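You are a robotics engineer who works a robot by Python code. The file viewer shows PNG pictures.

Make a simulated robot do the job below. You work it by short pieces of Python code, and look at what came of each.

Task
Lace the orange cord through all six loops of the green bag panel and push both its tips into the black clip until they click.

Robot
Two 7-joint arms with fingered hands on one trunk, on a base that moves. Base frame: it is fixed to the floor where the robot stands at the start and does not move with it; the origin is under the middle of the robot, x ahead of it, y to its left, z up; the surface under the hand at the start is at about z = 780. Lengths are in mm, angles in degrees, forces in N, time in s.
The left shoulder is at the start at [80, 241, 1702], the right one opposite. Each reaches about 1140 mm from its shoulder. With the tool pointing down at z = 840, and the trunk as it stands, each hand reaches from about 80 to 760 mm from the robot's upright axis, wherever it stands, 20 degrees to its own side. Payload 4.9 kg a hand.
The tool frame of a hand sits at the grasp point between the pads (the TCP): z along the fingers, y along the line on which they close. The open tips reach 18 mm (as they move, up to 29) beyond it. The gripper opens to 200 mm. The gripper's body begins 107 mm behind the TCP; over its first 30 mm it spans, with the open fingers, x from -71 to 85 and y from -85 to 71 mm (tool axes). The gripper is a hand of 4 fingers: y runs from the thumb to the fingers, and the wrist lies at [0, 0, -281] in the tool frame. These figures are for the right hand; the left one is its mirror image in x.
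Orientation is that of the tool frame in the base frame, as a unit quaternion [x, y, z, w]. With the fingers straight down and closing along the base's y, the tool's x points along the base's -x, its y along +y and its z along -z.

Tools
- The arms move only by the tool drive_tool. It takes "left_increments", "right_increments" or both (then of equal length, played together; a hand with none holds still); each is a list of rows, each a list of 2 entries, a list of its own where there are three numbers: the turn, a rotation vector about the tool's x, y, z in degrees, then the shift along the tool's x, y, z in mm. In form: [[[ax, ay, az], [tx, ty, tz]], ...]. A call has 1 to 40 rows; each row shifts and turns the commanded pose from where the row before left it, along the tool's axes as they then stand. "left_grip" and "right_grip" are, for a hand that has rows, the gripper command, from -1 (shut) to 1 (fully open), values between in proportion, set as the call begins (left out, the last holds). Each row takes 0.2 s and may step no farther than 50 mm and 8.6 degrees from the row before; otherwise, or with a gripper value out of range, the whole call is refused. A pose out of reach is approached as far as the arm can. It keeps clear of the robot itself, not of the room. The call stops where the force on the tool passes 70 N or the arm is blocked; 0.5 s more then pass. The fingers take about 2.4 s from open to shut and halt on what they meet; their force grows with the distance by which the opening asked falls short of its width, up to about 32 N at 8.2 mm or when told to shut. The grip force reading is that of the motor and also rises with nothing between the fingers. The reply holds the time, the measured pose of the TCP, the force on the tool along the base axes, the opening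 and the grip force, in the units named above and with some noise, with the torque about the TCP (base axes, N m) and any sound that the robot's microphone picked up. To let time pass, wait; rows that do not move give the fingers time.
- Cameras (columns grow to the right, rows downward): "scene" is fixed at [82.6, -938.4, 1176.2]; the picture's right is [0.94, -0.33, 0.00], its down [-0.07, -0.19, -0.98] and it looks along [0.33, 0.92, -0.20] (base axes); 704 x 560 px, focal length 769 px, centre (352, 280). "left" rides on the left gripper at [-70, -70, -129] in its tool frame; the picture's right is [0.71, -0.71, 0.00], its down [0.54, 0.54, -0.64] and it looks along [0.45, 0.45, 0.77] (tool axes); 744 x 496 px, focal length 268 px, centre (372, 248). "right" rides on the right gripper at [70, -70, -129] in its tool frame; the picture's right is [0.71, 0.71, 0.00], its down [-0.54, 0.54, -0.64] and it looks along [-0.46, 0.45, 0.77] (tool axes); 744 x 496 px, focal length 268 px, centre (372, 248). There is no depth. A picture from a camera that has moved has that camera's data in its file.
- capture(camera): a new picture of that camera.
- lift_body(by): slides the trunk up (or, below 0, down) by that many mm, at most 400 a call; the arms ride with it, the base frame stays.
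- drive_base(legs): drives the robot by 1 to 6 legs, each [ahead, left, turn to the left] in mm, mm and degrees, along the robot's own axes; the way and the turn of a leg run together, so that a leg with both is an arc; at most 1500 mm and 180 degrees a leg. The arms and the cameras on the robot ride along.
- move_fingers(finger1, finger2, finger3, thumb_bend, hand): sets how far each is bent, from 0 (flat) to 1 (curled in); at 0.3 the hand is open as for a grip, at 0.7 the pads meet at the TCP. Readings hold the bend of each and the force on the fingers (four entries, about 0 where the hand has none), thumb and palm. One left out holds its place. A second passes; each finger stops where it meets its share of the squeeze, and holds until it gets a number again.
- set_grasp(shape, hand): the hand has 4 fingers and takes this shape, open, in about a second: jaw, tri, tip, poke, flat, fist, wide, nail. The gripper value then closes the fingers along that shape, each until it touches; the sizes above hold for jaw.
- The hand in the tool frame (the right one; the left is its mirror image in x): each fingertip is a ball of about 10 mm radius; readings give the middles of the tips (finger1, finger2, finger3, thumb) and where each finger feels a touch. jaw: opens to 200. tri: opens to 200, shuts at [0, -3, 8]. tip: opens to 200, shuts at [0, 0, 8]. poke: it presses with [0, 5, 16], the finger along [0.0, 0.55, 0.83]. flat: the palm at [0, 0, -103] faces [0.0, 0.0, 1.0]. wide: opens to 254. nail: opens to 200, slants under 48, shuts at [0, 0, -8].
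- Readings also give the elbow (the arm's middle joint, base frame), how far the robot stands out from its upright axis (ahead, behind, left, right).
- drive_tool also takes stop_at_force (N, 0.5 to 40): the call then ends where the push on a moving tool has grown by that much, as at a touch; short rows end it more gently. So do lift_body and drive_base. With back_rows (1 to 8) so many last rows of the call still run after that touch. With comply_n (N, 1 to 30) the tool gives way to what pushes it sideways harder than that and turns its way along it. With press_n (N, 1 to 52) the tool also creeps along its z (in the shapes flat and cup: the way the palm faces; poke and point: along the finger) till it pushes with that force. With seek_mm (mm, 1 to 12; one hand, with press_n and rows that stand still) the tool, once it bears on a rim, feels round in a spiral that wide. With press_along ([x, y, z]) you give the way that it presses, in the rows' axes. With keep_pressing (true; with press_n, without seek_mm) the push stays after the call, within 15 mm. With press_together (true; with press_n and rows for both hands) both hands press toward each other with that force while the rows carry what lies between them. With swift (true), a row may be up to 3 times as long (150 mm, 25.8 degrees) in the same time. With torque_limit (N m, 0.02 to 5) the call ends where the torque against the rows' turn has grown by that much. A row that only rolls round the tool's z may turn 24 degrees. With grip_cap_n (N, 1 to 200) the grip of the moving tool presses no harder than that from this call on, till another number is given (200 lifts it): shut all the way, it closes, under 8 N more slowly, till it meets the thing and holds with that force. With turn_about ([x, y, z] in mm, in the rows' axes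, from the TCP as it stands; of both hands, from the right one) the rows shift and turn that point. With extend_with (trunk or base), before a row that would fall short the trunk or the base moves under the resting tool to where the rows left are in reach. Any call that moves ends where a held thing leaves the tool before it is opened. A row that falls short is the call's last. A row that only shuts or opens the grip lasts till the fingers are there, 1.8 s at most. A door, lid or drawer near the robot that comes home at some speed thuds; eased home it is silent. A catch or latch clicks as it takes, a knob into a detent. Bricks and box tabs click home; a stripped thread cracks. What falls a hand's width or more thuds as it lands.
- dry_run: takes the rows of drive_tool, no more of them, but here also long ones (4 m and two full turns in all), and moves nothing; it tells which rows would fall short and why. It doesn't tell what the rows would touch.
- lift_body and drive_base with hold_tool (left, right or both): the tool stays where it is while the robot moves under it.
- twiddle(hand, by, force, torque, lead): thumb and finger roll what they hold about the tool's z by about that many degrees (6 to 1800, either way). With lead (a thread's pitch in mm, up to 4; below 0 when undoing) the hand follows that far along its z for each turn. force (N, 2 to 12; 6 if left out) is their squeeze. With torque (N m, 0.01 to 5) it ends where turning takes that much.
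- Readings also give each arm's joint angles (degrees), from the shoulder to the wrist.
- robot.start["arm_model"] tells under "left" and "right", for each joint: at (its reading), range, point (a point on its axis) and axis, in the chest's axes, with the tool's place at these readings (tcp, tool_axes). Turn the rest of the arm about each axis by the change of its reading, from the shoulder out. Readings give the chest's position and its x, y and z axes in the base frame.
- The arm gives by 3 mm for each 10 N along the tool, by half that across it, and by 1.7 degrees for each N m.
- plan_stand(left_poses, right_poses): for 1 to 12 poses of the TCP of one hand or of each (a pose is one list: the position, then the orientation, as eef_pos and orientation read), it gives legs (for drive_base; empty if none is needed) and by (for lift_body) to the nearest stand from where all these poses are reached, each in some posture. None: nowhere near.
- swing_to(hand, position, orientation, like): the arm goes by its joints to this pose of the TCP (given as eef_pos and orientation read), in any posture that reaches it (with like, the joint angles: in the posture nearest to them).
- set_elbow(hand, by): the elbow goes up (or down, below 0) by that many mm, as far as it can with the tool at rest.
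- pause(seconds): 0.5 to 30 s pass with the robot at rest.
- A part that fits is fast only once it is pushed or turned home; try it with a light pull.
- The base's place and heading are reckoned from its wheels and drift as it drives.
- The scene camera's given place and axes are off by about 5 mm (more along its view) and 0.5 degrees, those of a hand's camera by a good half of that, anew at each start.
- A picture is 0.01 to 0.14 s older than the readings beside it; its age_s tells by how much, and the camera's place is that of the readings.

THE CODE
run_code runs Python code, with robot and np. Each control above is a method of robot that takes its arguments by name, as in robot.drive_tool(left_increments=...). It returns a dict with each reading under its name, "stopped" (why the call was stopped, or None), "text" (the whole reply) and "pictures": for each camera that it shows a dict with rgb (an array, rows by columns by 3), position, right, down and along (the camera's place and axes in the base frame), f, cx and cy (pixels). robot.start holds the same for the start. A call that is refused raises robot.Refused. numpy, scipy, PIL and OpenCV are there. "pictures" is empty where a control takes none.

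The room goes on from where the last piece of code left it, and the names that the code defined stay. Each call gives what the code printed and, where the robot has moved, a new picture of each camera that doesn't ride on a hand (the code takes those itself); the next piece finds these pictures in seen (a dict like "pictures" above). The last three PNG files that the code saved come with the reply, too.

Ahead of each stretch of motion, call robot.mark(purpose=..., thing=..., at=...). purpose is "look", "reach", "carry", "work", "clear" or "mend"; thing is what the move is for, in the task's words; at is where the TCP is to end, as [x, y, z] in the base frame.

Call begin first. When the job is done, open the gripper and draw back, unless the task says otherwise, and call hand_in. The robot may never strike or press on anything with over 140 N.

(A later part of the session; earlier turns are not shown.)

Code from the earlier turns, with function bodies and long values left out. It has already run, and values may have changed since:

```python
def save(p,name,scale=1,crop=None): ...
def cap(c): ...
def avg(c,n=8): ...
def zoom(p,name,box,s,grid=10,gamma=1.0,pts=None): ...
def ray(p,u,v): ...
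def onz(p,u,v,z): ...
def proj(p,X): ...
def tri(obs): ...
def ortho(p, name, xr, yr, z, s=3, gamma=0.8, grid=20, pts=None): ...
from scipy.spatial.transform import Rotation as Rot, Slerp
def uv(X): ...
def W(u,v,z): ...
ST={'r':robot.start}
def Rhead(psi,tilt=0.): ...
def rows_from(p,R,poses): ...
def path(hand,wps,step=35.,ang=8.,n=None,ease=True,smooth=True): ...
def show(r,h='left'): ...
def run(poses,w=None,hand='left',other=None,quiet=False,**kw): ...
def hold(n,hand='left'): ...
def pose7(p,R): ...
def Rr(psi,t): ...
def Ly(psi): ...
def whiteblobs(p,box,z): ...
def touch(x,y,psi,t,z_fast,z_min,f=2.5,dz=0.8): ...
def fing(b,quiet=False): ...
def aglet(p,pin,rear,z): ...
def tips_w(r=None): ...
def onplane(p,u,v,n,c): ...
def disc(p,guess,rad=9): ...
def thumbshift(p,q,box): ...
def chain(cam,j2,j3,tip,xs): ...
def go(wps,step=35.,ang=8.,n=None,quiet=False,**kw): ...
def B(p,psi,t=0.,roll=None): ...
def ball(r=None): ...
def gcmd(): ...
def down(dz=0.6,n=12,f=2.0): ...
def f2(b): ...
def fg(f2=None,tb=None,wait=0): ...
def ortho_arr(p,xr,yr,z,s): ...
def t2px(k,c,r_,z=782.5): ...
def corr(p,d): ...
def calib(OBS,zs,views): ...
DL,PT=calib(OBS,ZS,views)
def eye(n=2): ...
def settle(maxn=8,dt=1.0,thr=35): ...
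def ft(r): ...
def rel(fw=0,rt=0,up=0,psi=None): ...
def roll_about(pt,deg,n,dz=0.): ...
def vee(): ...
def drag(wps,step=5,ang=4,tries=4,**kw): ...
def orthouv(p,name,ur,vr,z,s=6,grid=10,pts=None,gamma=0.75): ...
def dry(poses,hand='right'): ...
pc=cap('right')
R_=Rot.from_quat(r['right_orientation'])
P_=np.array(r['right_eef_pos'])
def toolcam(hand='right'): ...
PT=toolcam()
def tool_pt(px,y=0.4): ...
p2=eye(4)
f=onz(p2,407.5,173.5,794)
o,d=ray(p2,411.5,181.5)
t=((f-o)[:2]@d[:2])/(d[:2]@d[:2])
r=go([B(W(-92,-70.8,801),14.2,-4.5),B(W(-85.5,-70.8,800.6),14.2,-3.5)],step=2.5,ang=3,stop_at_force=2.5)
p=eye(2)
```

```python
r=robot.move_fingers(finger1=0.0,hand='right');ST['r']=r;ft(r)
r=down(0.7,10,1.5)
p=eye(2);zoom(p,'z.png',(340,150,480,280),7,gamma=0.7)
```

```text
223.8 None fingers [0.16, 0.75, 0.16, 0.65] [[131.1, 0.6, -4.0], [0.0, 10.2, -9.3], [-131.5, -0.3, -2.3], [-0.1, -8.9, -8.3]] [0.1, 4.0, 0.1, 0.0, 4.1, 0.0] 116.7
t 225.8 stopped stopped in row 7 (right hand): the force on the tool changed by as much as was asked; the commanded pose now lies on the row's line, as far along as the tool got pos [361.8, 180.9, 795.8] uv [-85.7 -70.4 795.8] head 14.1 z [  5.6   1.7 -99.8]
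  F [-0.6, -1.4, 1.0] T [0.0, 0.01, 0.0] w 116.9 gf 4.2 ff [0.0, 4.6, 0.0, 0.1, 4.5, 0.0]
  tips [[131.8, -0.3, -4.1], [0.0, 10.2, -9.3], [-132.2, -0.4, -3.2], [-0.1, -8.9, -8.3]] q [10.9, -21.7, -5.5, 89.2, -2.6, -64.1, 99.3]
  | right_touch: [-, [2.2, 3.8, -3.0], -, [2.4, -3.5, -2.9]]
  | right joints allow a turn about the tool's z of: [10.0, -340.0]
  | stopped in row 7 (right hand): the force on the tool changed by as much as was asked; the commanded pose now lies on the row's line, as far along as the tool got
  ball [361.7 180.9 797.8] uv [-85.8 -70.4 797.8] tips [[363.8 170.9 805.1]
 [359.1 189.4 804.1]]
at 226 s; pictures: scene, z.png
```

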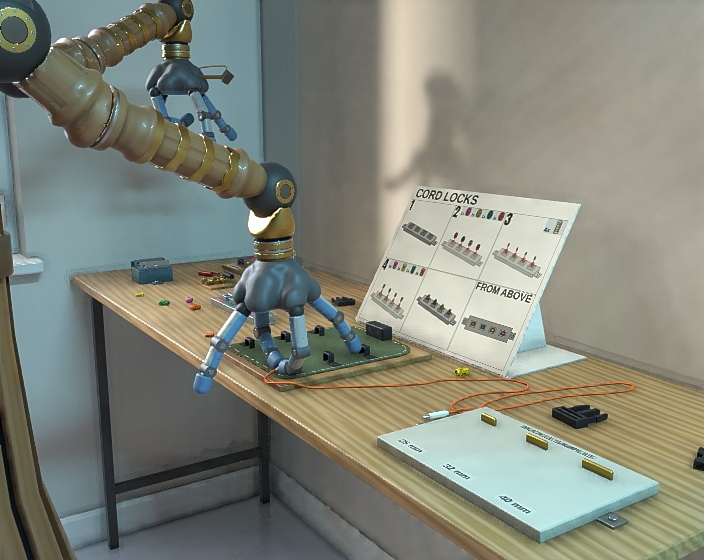

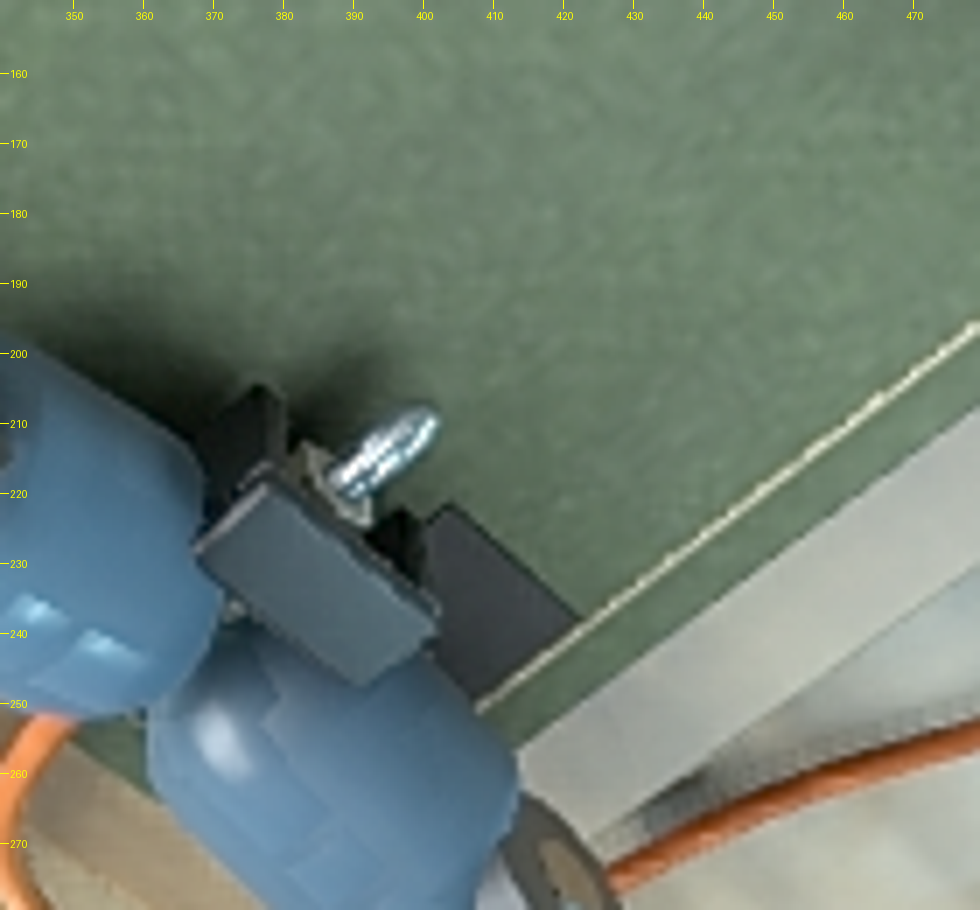

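```python
GP=np.array([0,0,0.])
r=run([B(W(-86.5,-70.5,795.6),14.2,-4.5),B(W(-86.5,-70.5,795.6),14.2,-5),B(W(-87,-70.5,795.6),14.2,-5)],hand='right',w=13)
p=eye(1);zoom(p,'z0.png',(310,170,450,300),6,gamma=0.7)
r=go([B(W(-104,-70.8,795.8),14.2,-5)],step=5)
p=eye(2);zoom(p,'z.png',(310,170,450,300),6,gamma=0.7);orthouv(p,'o.png',(-135,-45),(-115,-35),796,s=9,pts=[ball()])
```

```text
t 226.8 stopped None pos [360.6, 180.3, 795.8] uv [-87.  -70.7 795.8] head 14.3 z [  8.8   1.7 -99.6]
  F [-0.3, -0.5, 0.9] T [0.01, 0.0, 0.01] w 13.5 gf 0.1 ff [0.1, 0.0, 0.0, 0.1, 0.0, 0.0]
  tips [[135.8, 0.9, -6.2], [-0.4, 15.5, -9.1], [-137.1, 0.7, -6.5], [0.4, -15.8, -8.5]] q [10.9, -22.8, -5.7, 89.7, -3.6, -61.9, 99.9]
  | right joints allow a turn about the tool's z of: [10.0, -350.0]
t 228.4 stopped None pos [345.4, 175.6, 795.1] uv [-102.9  -71.5  795.1] head 14.3 z [  8.8   2.1 -99.6]
  F [-0.9, 0.6, 0.3] T [-0.01, -0.03, -0.03] w 12.2 gf 0.0 ff [0.0, 0.0, 0.0, 0.0, 0.1, 0.1]
  tips [[142.9, 0.0, -11.5], [-0.6, 16.2, -7.3], [-147.0, 0.5, -13.4], [0.4, -15.8, -8.5]] q [10.9, -24.6, -5.8, 90.9, -3.8, -61.2, 100.0]
  | right joints allow a turn about the tool's z of: [0.0, -350.0]
  ball [345.4 175.6 795.1] uv [-102.9  -71.5  795.1] bend [0.0, 0.73, 0.0, 0.62]
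at 228 s; pictures: scene, z0.png, z.png, o.png
```

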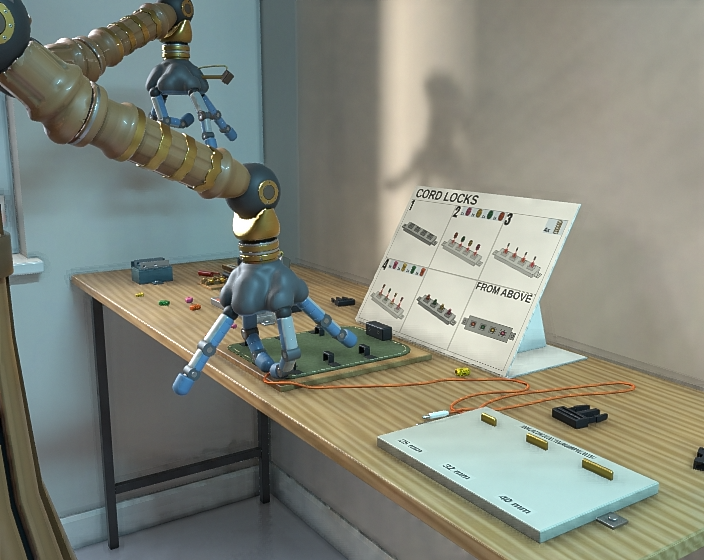

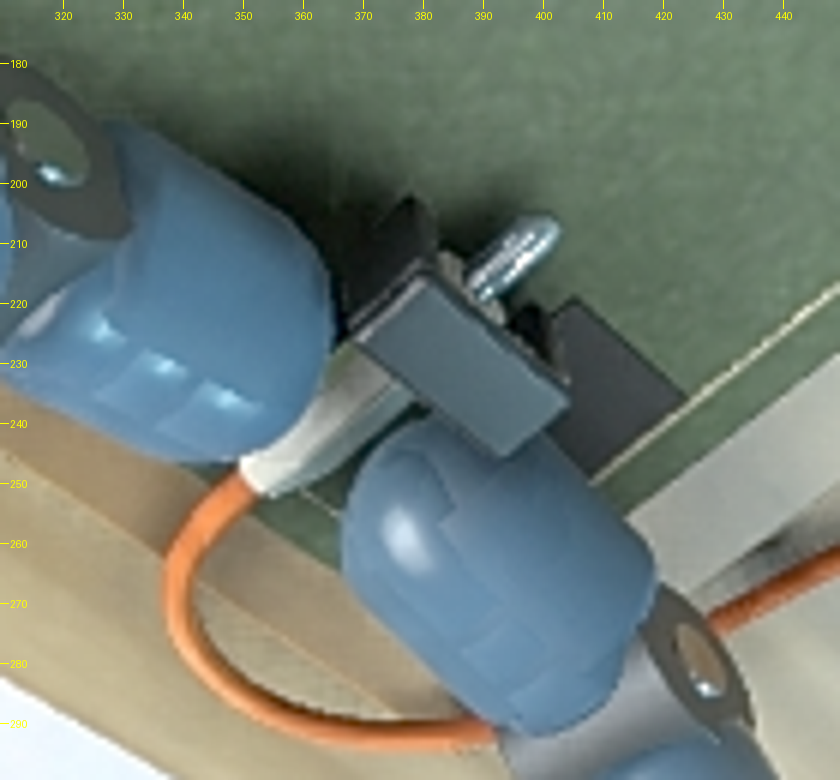

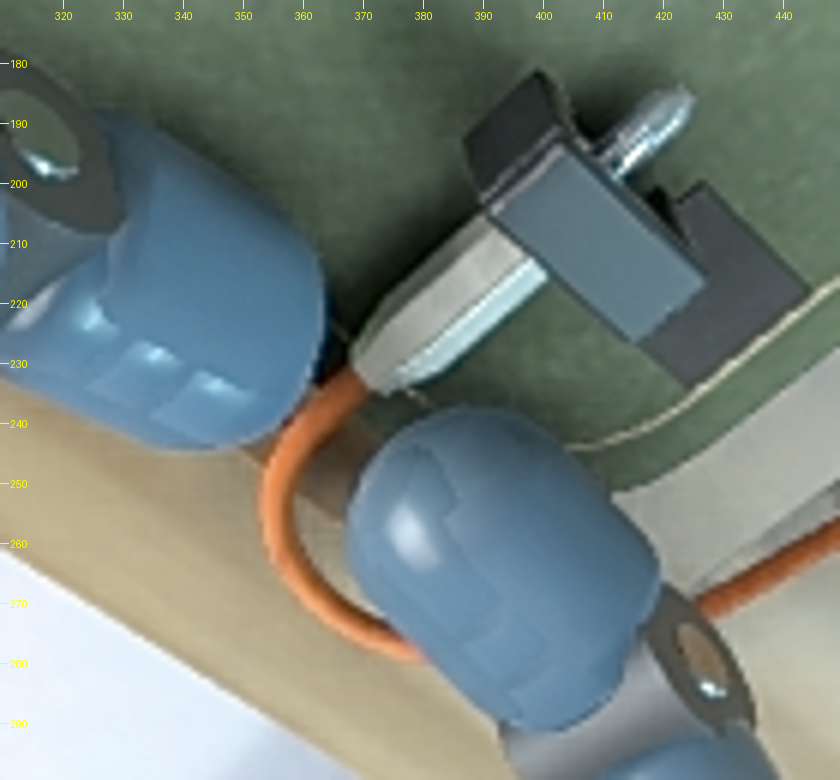

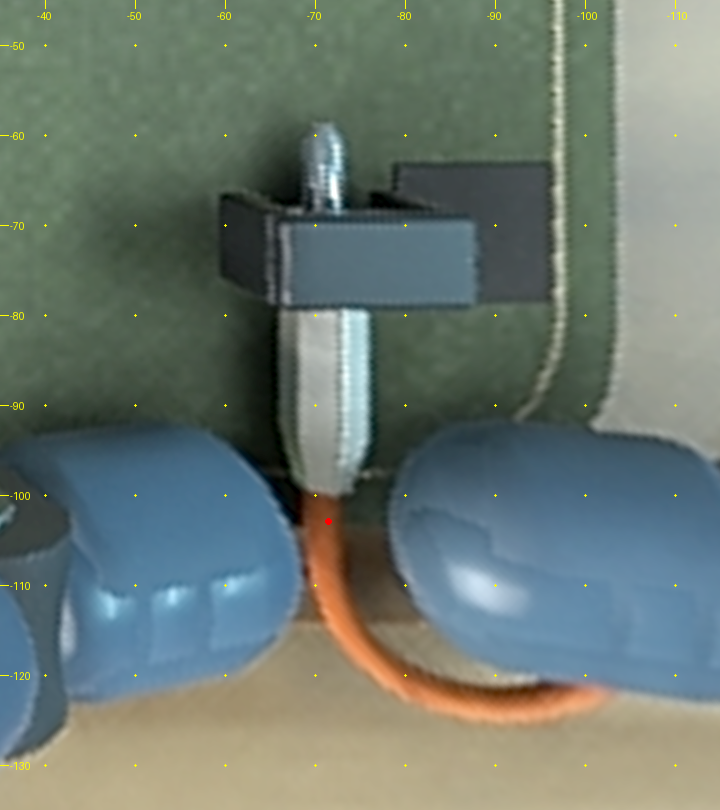

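```python
r=run([B(W(-104,-70.5,795.2),14.2,-5)]*3,hand='right',w=3.5,grip_cap_n=3)
p=eye(1);zoom(p,'z0.png',(310,170,450,300),6,gamma=0.7)
r=go([B(W(-86,-70.3,795.0),14.2,-5)],step=3,stop_at_force=3)
p=eye(2);zoom(p,'z.png',(310,150,450,280),6,gamma=0.7);orthouv(p,'o.png',(-115,-25),(-110,-30),796,s=9,pts=[ball()])
```

```text
t 229.9 stopped None pos [344.3, 177.1, 795.4] uv [-103.6  -69.8  795.4] head 14.3 z [  8.8   1.9 -99.6]
  F [0.6, -0.9, -0.1] T [-0.01, 0.01, -0.01] w 0.0 gf 3.0 ff [0.1, 0.3, 0.1, 0.0, 0.3, 0.1]
  tips [[136.4, -0.1, -4.9], [0.3, 8.8, -8.8], [-133.8, -0.3, -2.7], [0.9, -8.6, -8.3]] q [10.9, -24.7, -5.8, 90.9, -3.9, -61.2, 100.1]
  | right joints allow a turn about the tool's z of: [0.0, -350.0]
t 231.9 stopped None pos [362.1, 180.3, 795.2] uv [-85.6 -71.1 795.2] head 14.2 z [  8.7   1.5 -99.6]
  F [-1.3, -0.6, 1.7] T [0.03, 0.0, -0.01] w 0.0 gf 2.6 ff [0.0, 1.4, 0.1, 0.1, 1.5, 0.0]
  tips [[132.0, 0.2, -3.2], [0.3, 8.8, -8.8], [-132.6, 0.2, -2.0], [0.9, -8.6, -8.3]] q [11.1, -22.6, -5.8, 89.6, -3.6, -62.0, 99.8]
  | right_touch: [-, [2.2, 4.7, -2.9], -, [0.2, -3.0, -1.8]]
  | right joints allow a turn about the tool's z of: [10.0, -340.0]
  ball [362.1 180.3 795.2] uv [-85.6 -71.1 795.2] bend [0.15, 0.75, 0.15, 0.65]
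at 232 s; pictures: scene, z0.png, z.png, o.png
```

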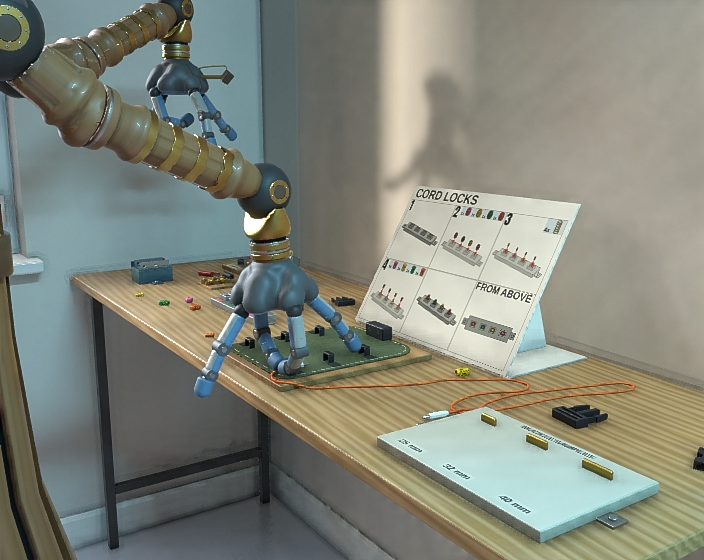

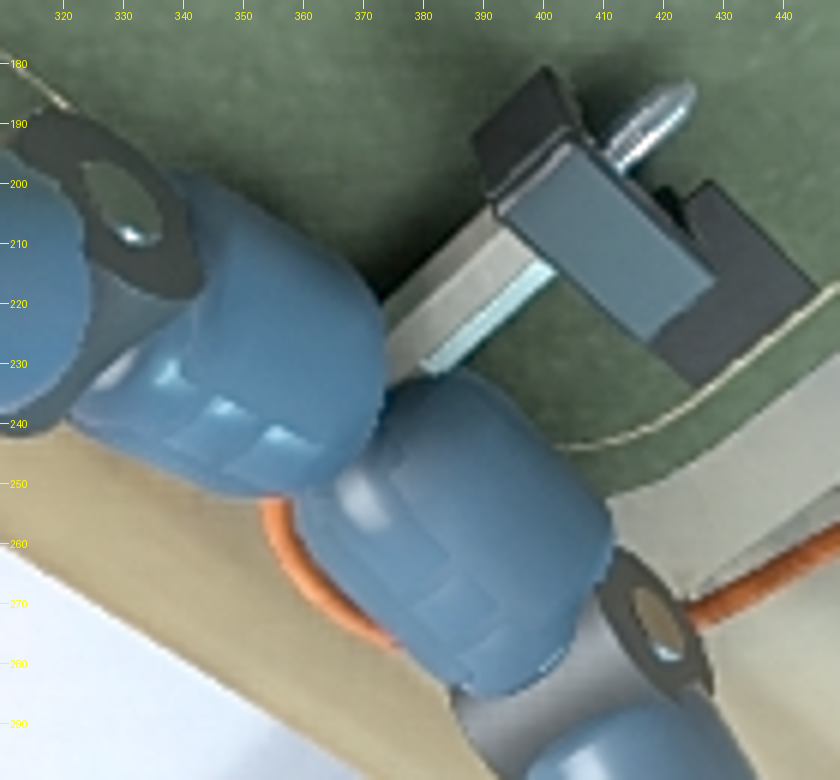

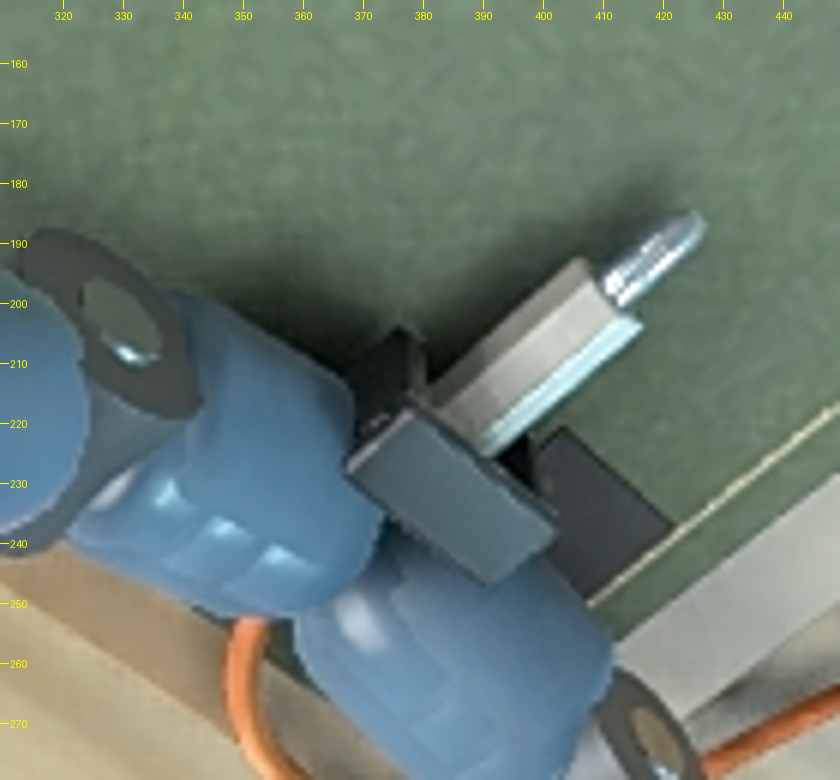

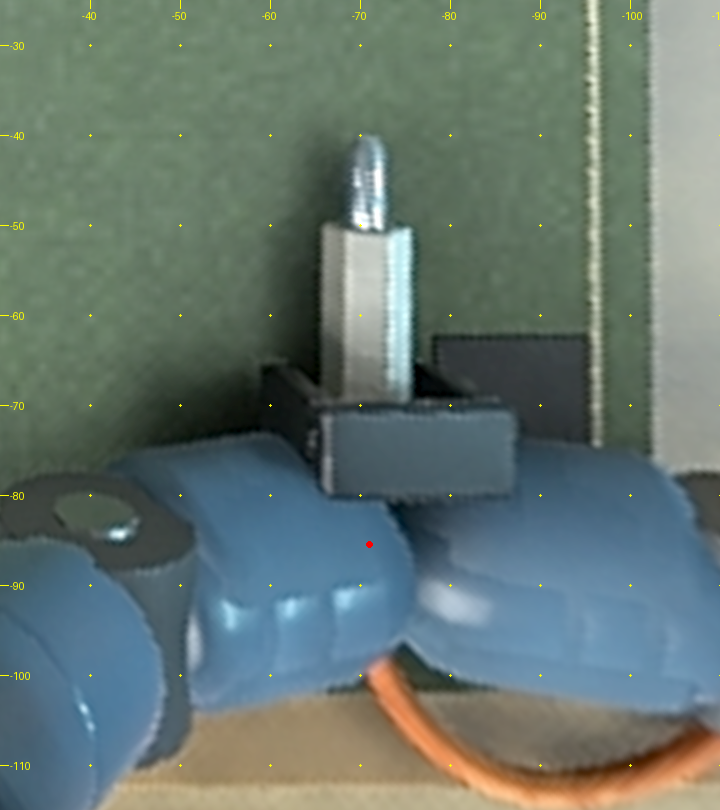

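```python
robot.mark(purpose='reach',thing='tip of the orange cord beyond loop R1',at=W(-55,-70.5,794).tolist())
r=run([B(W(-86.5,-70.3,795.0),14.2,-5),B(W(-87,-70.3,795.5),14.2,-5)],hand='right',w=18,quiet=True)
r=go([B(W(-87,-70.3,808),14.2,-5),B(W(-80,-70.3,813),14.2,-5),B(W(-60,-70.3,813),14.2,-4),B(W(-54.5,-70.3,808),14.2,-3.5),B(W(-54.5,-70.3,799),14.2,-3)],step=9)
p=eye(2);zoom(p,'z.png',(310,170,450,300),6,gamma=0.7);orthouv(p,'o.png',(-100,-20),(-110,-30),796.5,s=9,pts=[ball()])
```

```text
t 234.8 stopped None pos [391.9, 189.7, 799.1] uv [-54.4 -69.3 799.1] head 14.3 z [  5.1   0.8 -99.9]
  F [-0.5, -1.0, -0.3] T [0.02, 0.01, -0.02] w 18.1 gf 0.0 ff [0.0, 0.1, 0.0, 0.0, 0.1, 0.0]
  tips [[146.7, 0.7, -12.7], [-0.9, 18.3, -8.5], [-141.3, -0.2, -9.3], [0.0, -18.6, -8.5]] q [11.6, -18.0, -6.0, 87.1, -2.7, -66.1, 99.2]
  | right joints allow a turn about the tool's z of: [20.0, -340.0]
  ball [391.9 189.7 799.1] uv [-54.4 -69.3 799.1] bend [0.0, 0.72, 0.0, 0.61]
at 235 s; pictures: scene, z.png, o.png
```

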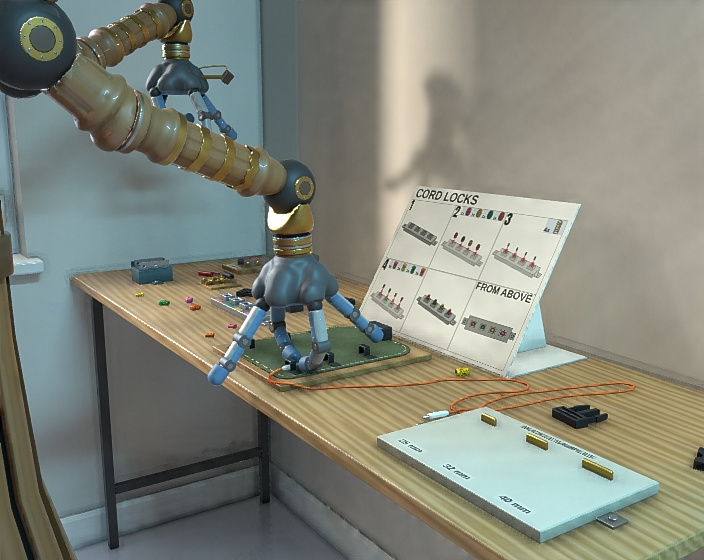

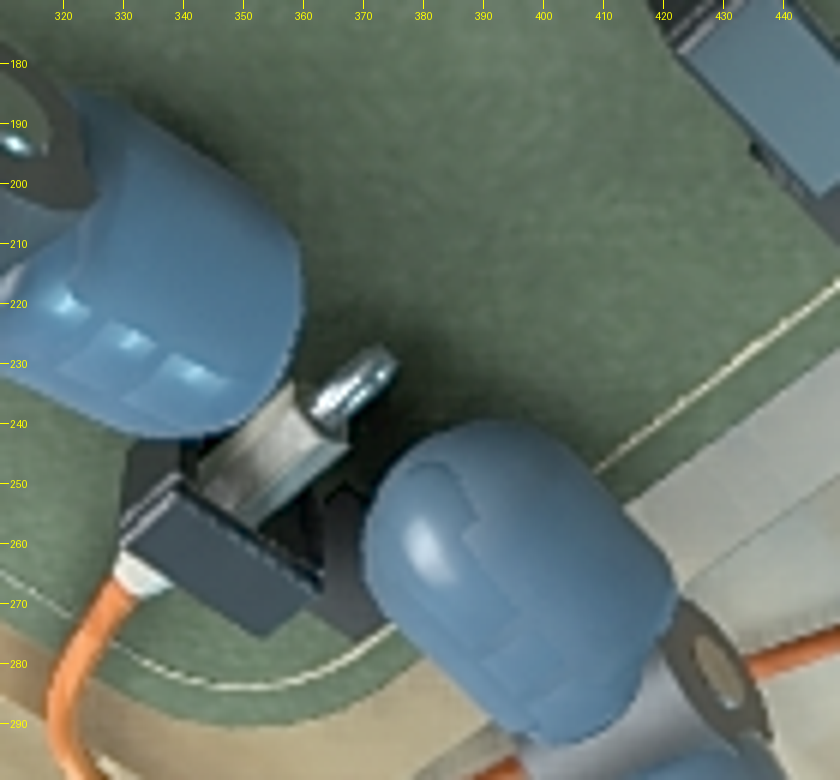

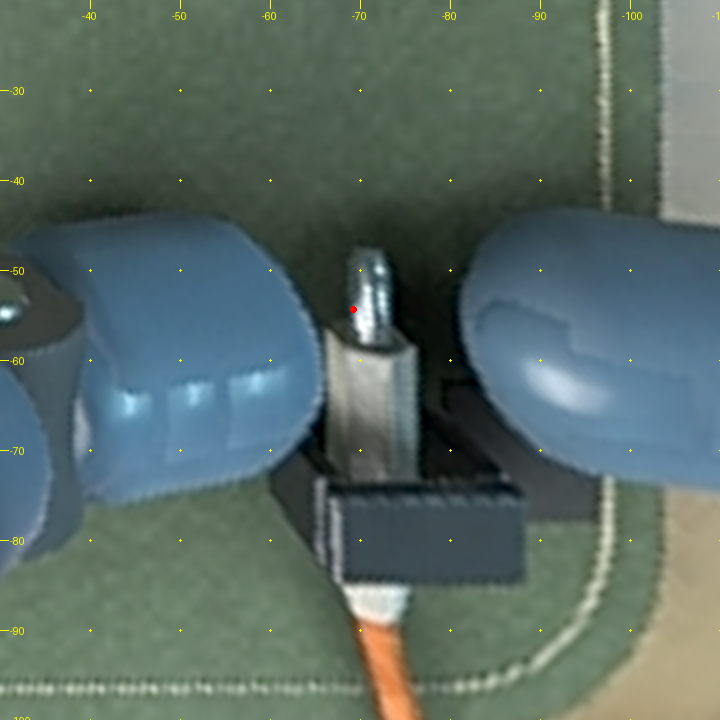

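```python
r=go([B(W(-56.0,-71.6,796),14.2,-3)],step=2,quiet=True)
r=down(0.7,8,1.5)
r=run(hold(5,'right'),hand='right',w=0,grip_cap_n=3.5)
p=eye(2);zoom(p,'z.png',(310,170,450,300),6,gamma=0.7)
```

```text
ball [391.2 186.7 794.8] uv [-55.8 -72.  794.8] bend [0.0, 0.72, 0.0, 0.61]
t 236.9 stopped stopped in row 3 (right hand): the force on the tool changed by as much as was asked; the commanded pose now lies on the row's line, as far along as the tool got pos [391.2, 186.6, 794.6] uv [-55.8 -72.1 794.6] head 14.3 z [  5.1   1.  -99.9]
  F [-0.1, 0.0, 0.8] T [0.05, 0.0, 0.01] w 18.2 gf 0.1 ff [0.1, 0.0, 0.1, 0.1, 0.0, 0.0]
  tips [[146.7, 0.7, -12.7], [-0.9, 18.3, -8.5], [-147.3, -0.1, -13.8], [0.0, -18.6, -8.5]] q [11.7, -18.1, -5.8, 86.7, -2.7, -65.6, 98.9]
  | right joints allow a turn about the tool's z of: [20.0, -340.0]
  | stopped in row 3 (right hand): the force on the tool changed by as much as was asked; the commanded pose now lies on the row's line, as far along as the tool got
  ball [391.2 186.6 794.6] uv [-55.8 -72.1 794.6] tips [[394.4 168.6 803.1]
 [386.2 204.5 803. ]]
t 238.8 stopped None pos [392.4, 187.2, 794.9] uv [-54.5 -71.8 794.9] head 14.3 z [  5.5   0.9 -99.8]
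  F [3.5, 0.5, 0.7] T [0.06, -0.11, 0.02] w 0.0 gf 3.5 ff [4.1, 3.0, 0.0, 0.1, 3.3, 0.1]
  tips [[136.2, 0.5, -6.1], [0.1, 10.2, -7.4], [-129.3, -0.1, -0.9], [0.3, -9.1, -8.6]] q [11.7, -18.2, -5.8, 86.8, -2.7, -65.4, 98.9]
  | right_touch: [[127.8, -0.2, -6.3], [-4.9, 3.1, -0.1], -, [-3.4, -2.4, -2.8]]
  | right joints allow a turn about the tool's z of: [20.0, -340.0]
at 239 s; pictures: scene, z.png
```

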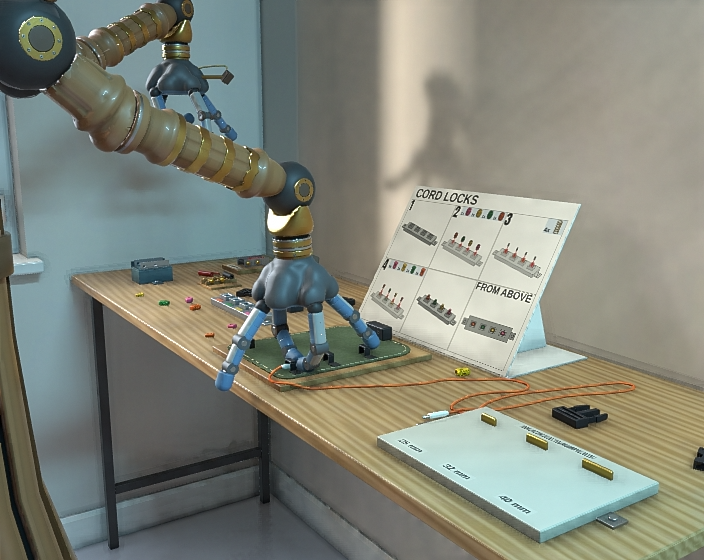

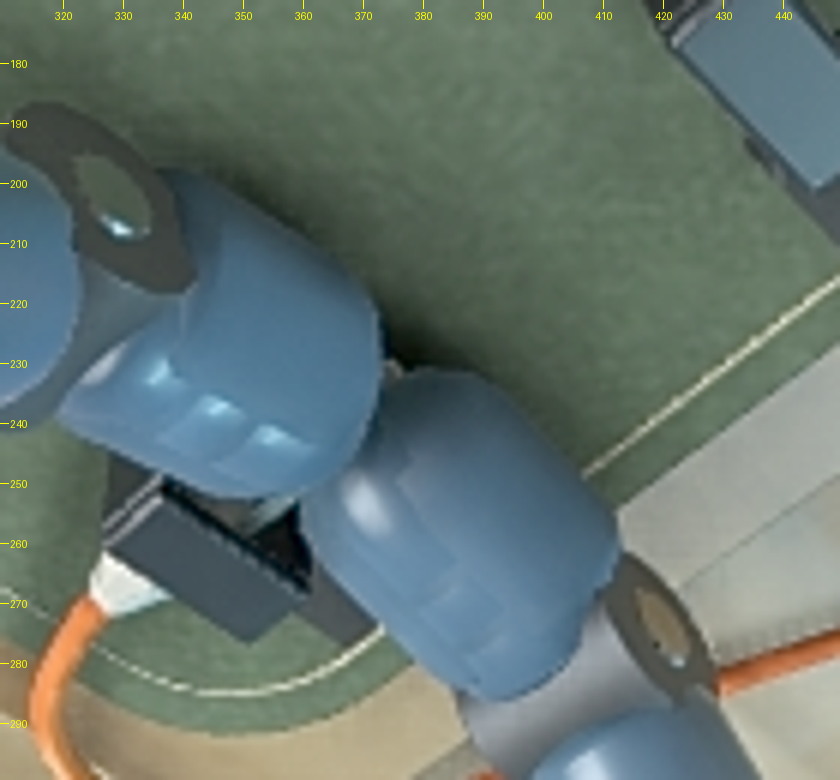

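```python
robot.mark(purpose='work',thing='orange cord through loop R1',at=W(-30,-71,797).tolist())
r=go([B(W(-42,-71.3,796),14.2,-3),B(W(-30,-71,797),14.2,-3)],step=4)
p=eye(2);zoom(p,'z.png',(280,170,450,330),6,gamma=0.7)
```

```text
t 240.8 stopped None pos [416.0, 193.9, 796.5] uv [-30.  -71.1 796.5] head 14.2 z [  5.6   1.7 -99.8]
  F [0.3, -0.6, -0.6] T [-0.02, 0.0, 0.02] w 0.0 gf 2.7 ff [0.0, 3.1, 0.1, 0.0, 3.1, 0.1]
  tips [[132.0, 0.2, -1.3], [0.1, 10.2, -7.4], [-129.2, -0.2, -2.7], [-0.6, -8.9, -7.8]] q [11.9, -15.4, -5.8, 84.9, -2.0, -66.2, 98.4]
  | right_touch: [-, [-3.8, 2.7, 0.1], -, [-2.9, -1.2, -3.1]]
  | right joints allow a turn about the tool's z of: [80.0, -330.0]
  ball [416.  193.9 796.5] uv [-30.  -71.1 796.5] bend [0.16, 0.74, 0.16, 0.65]
at 241 s; pictures: scene, z.png
```

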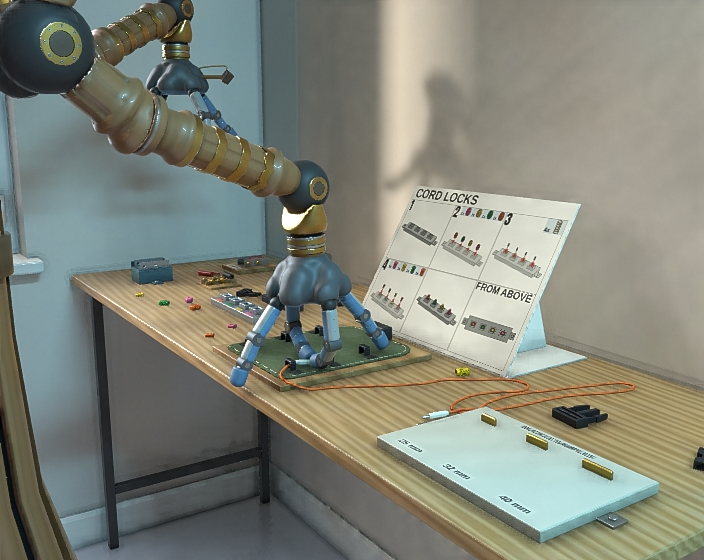

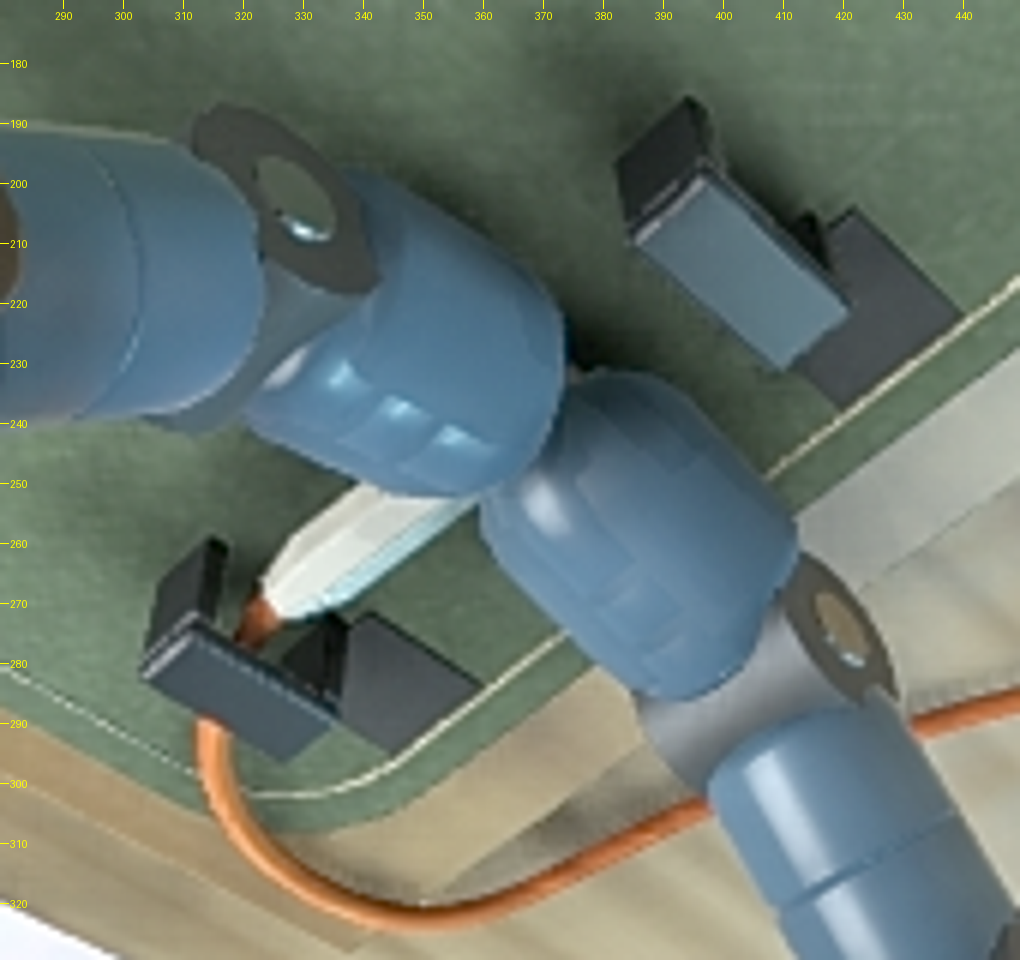

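```python
robot.mark(purpose='work',thing='orange cord through loop R1',at=W(45,-70,822).tolist())
r=go([B(W(-24,-70.5,810),14.2,-3),B(W(-12,-70,820),14.2,-2.5),B(W(45,-70,823),14.2,-2)],step=7)
p=eye(2);save(p,'r.png',2,) ;s=avg('scene',2);zoom(s,'s.png',(225,310,645,440),4,gamma=0.7)
```

```text
t 244.0 stopped None pos [488.8, 213.6, 823.5] uv [ 45.4 -69.9 823.5] head 14.2 z [  3.5   1.  -99.9]
  F [0.0, -0.5, -0.5] T [0.01, 0.04, -0.02] w 0.0 gf 3.0 ff [0.1, 3.1, 0.0, 0.0, 3.2, 0.0]
  tips [[132.0, 0.2, -1.3], [0.1, 10.2, -7.4], [-131.2, 0.2, -1.9], [-0.6, -8.9, -7.8]] q [12.3, -7.0, -5.8, 81.8, -0.8, -72.5, 97.8]
  | right_touch: [-, [-3.7, 2.3, 1.0], -, [-4.7, -2.8, -3.4]]
  | right joints allow a turn about the tool's z of: [70.0, -270.0]
  ball [488.8 213.6 823.5] uv [ 45.4 -69.9 823.5] bend [0.16, 0.74, 0.16, 0.65]
at 244 s; pictures: scene, r.png, s.png
```

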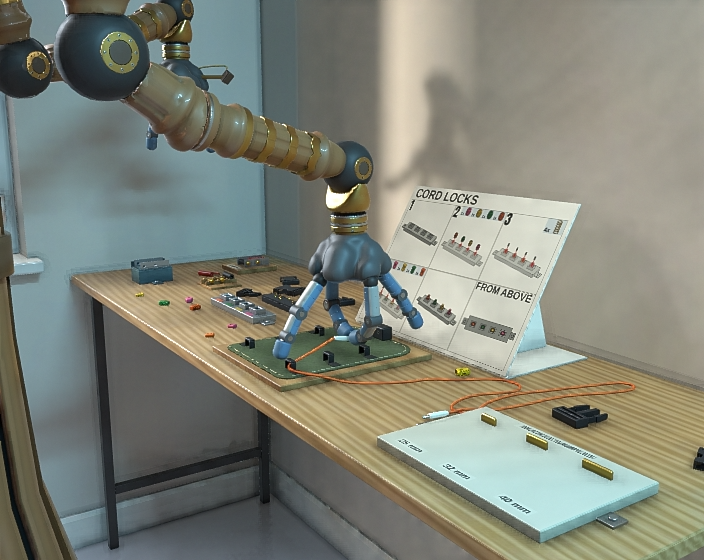

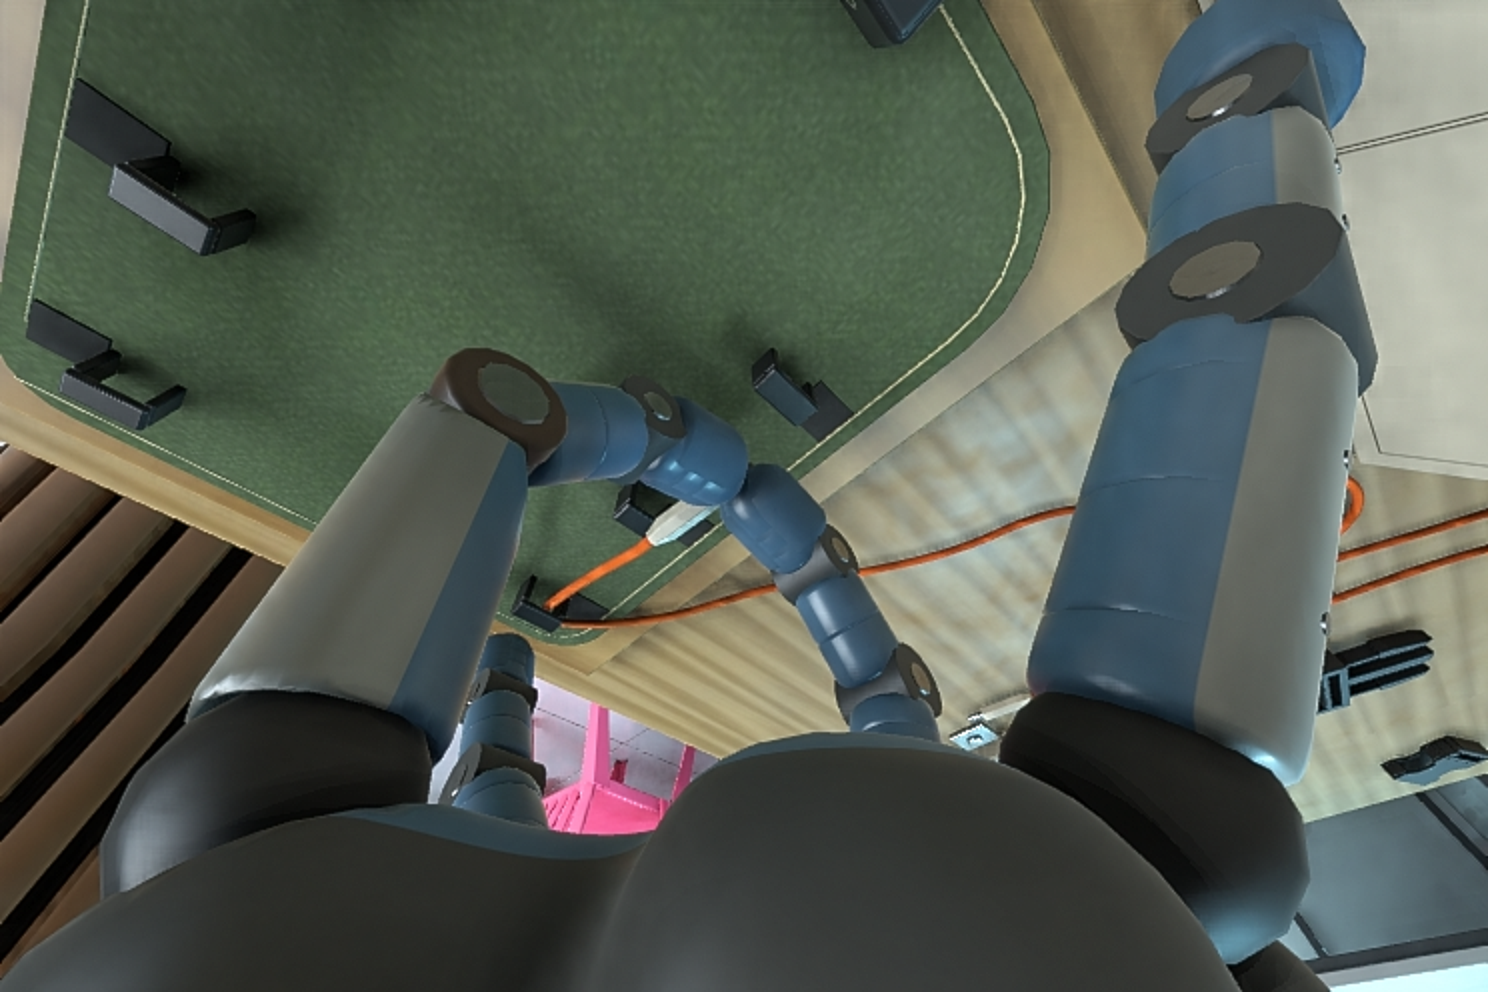

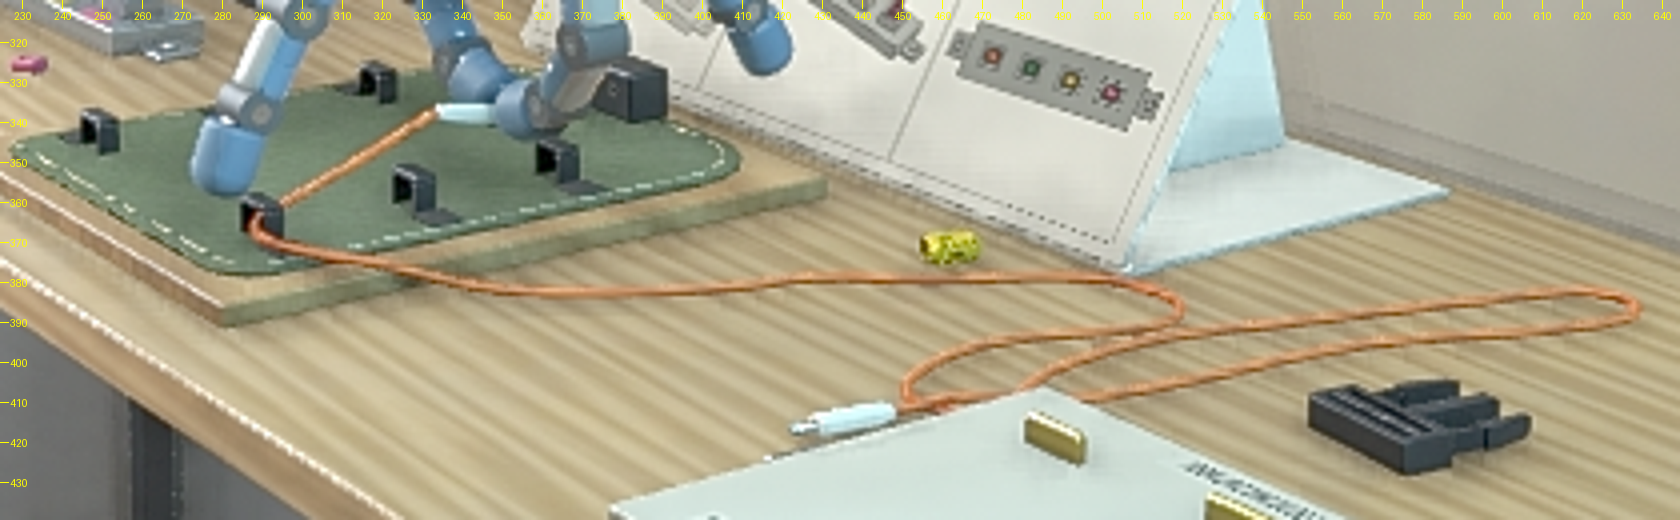

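```python
robot.mark(purpose='carry',thing='tip of the orange cord to loop R2',at=W(-19,-70,795).tolist())
r=go([B(W(-8,-70,819),14.2,-2.5),B(W(-20,-70.3,811),14.2,-2.5),B(W(-20,-70.5,798),14.2,-2.5)],step=8)
p=eye(2);zoom(p,'z.png',(270,160,470,350),6,gamma=0.7);orthouv(p,'o.png',(-130,20),(-140,-20),793,s=6,pts=[ball()])
```

```text
t 246.8 stopped None pos [425.8, 196.8, 797.8] uv [-19.8 -70.7 797.8] head 14.2 z [  4.3   1.1 -99.9]
  F [-0.4, -0.5, -0.1] T [-0.03, -0.03, 0.01] w 0.0 gf 3.7 ff [0.1, 3.2, 0.0, 0.0, 3.2, 0.0]
  tips [[132.0, 0.2, -1.3], [0.1, 10.2, -7.4], [-131.2, 0.2, -1.9], [-0.6, -8.9, -7.8]] q [12.1, -13.8, -6.0, 83.8, -2.0, -67.6, 98.6]
  | right_touch: [-, [-3.9, 3.0, 0.4], -, [-3.4, -2.3, -2.7]]
  | right joints allow a turn about the tool's z of: [80.0, -330.0]
  ball [425.8 196.8 797.8] uv [-19.8 -70.7 797.8] bend [0.16, 0.74, 0.16, 0.65]
at 247 s; pictures: scene, z.png, o.png
```

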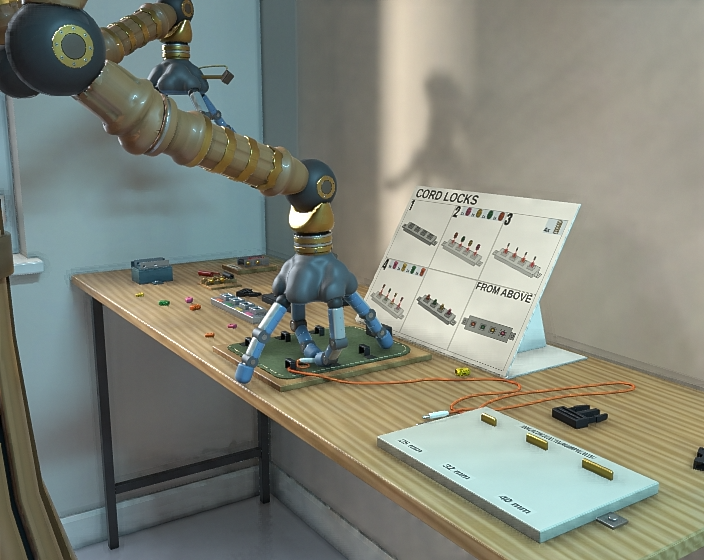

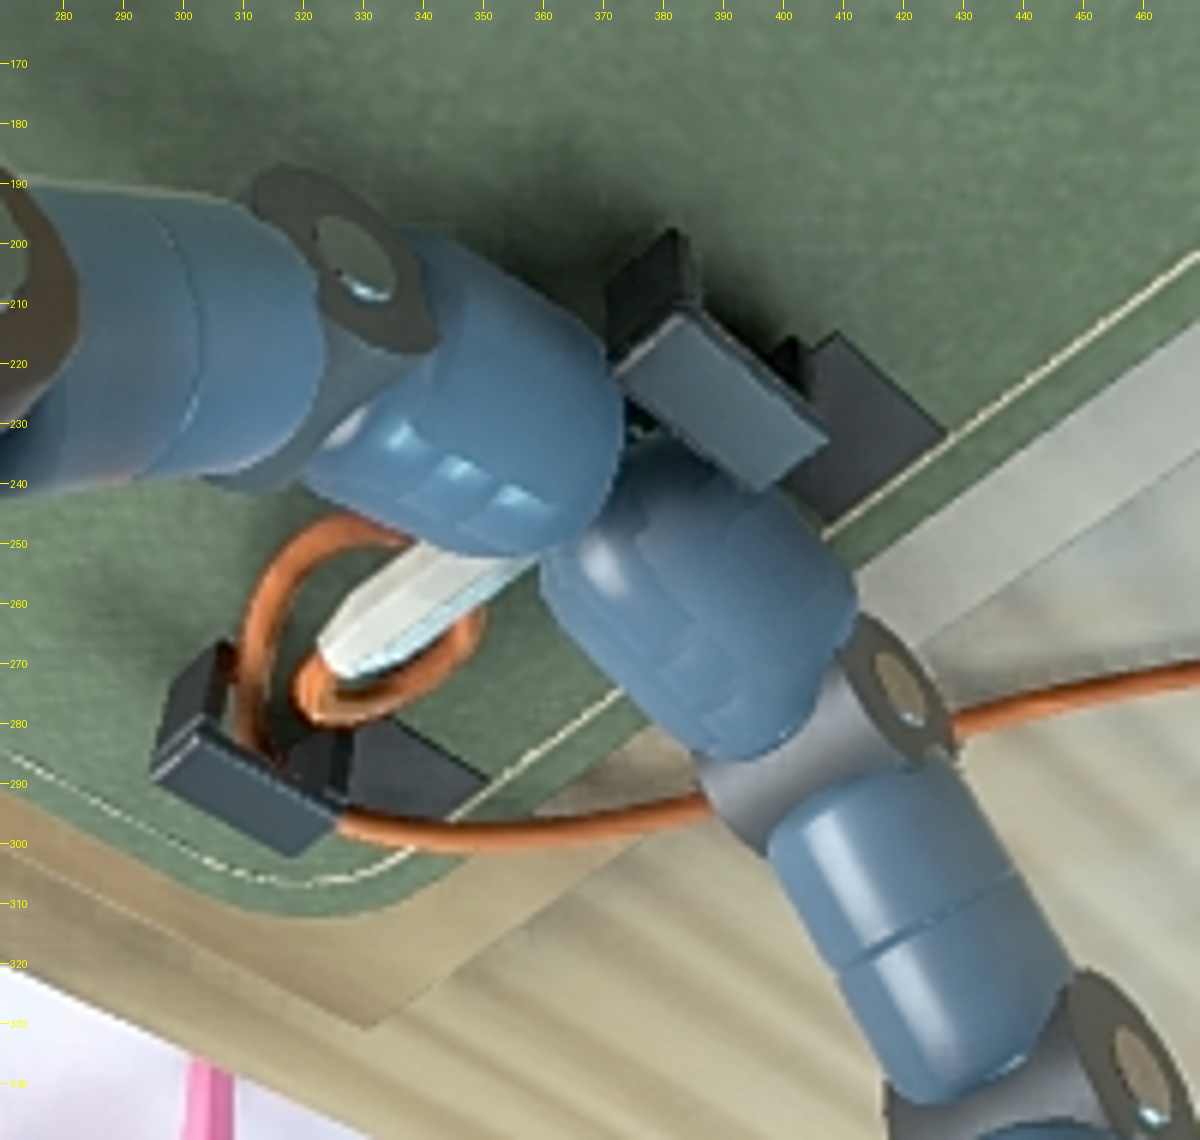

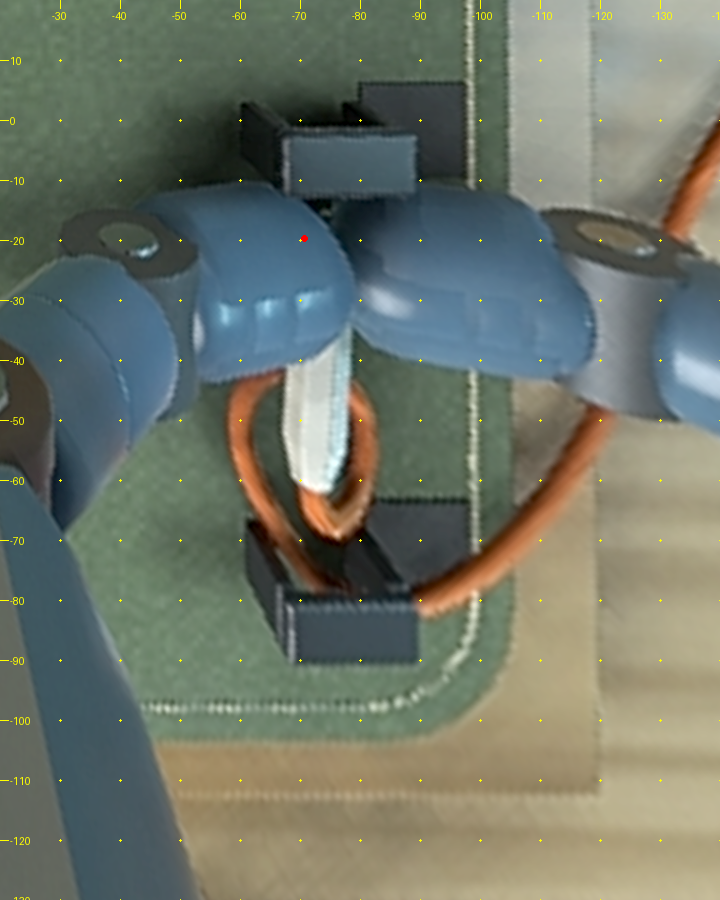

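```python
robot.mark(purpose='mend',thing='tip of the orange cord',at=W(6,16,803).tolist())
r=go([B(W(-20,-69,812),14.2,-3),B(W(0,-52,826),24,-3),B(W(14,-12,826),44,-2),B(W(7,15,808),54.2,0)],step=8,ang=5)
p=eye(2);orthouv(p,'o.png',(-130,60),(-140,60),795,s=5,pts=[ball()]);s=avg('scene',2);zoom(s,'s.png',(225,290,445,400),6,gamma=0.7)
```

```text
t 250.9 stopped None pos [433.5, 286.5, 808.0] uv [  9.7  14.4 808. ] head 54.1 z [   0.3    0.4 -100. ]
  F [-1.1, 0.3, -0.2] T [0.04, 0.02, -0.03] w 0.0 gf 3.1 ff [0.1, 3.7, 0.0, 0.1, 3.7, 0.0]
  tips [[130.0, 0.2, -1.9], [-0.4, 8.9, -6.7], [-131.2, 0.2, -1.9], [-0.6, -8.9, -7.8]] q [3.4, -6.8, -9.9, 79.2, -1.2, -72.2, 71.0]
  | right_touch: [-, [-3.7, 2.7, 2.4], -, [-2.6, -2.1, -3.5]]
  | right joints allow a turn about the tool's z of: [100.0, -240.0]
  ball [433.5 286.5 808. ] uv [  9.7  14.4 808. ] bend [0.16, 0.74, 0.16, 0.65]
at 251 s; pictures: scene, o.png, s.png
```

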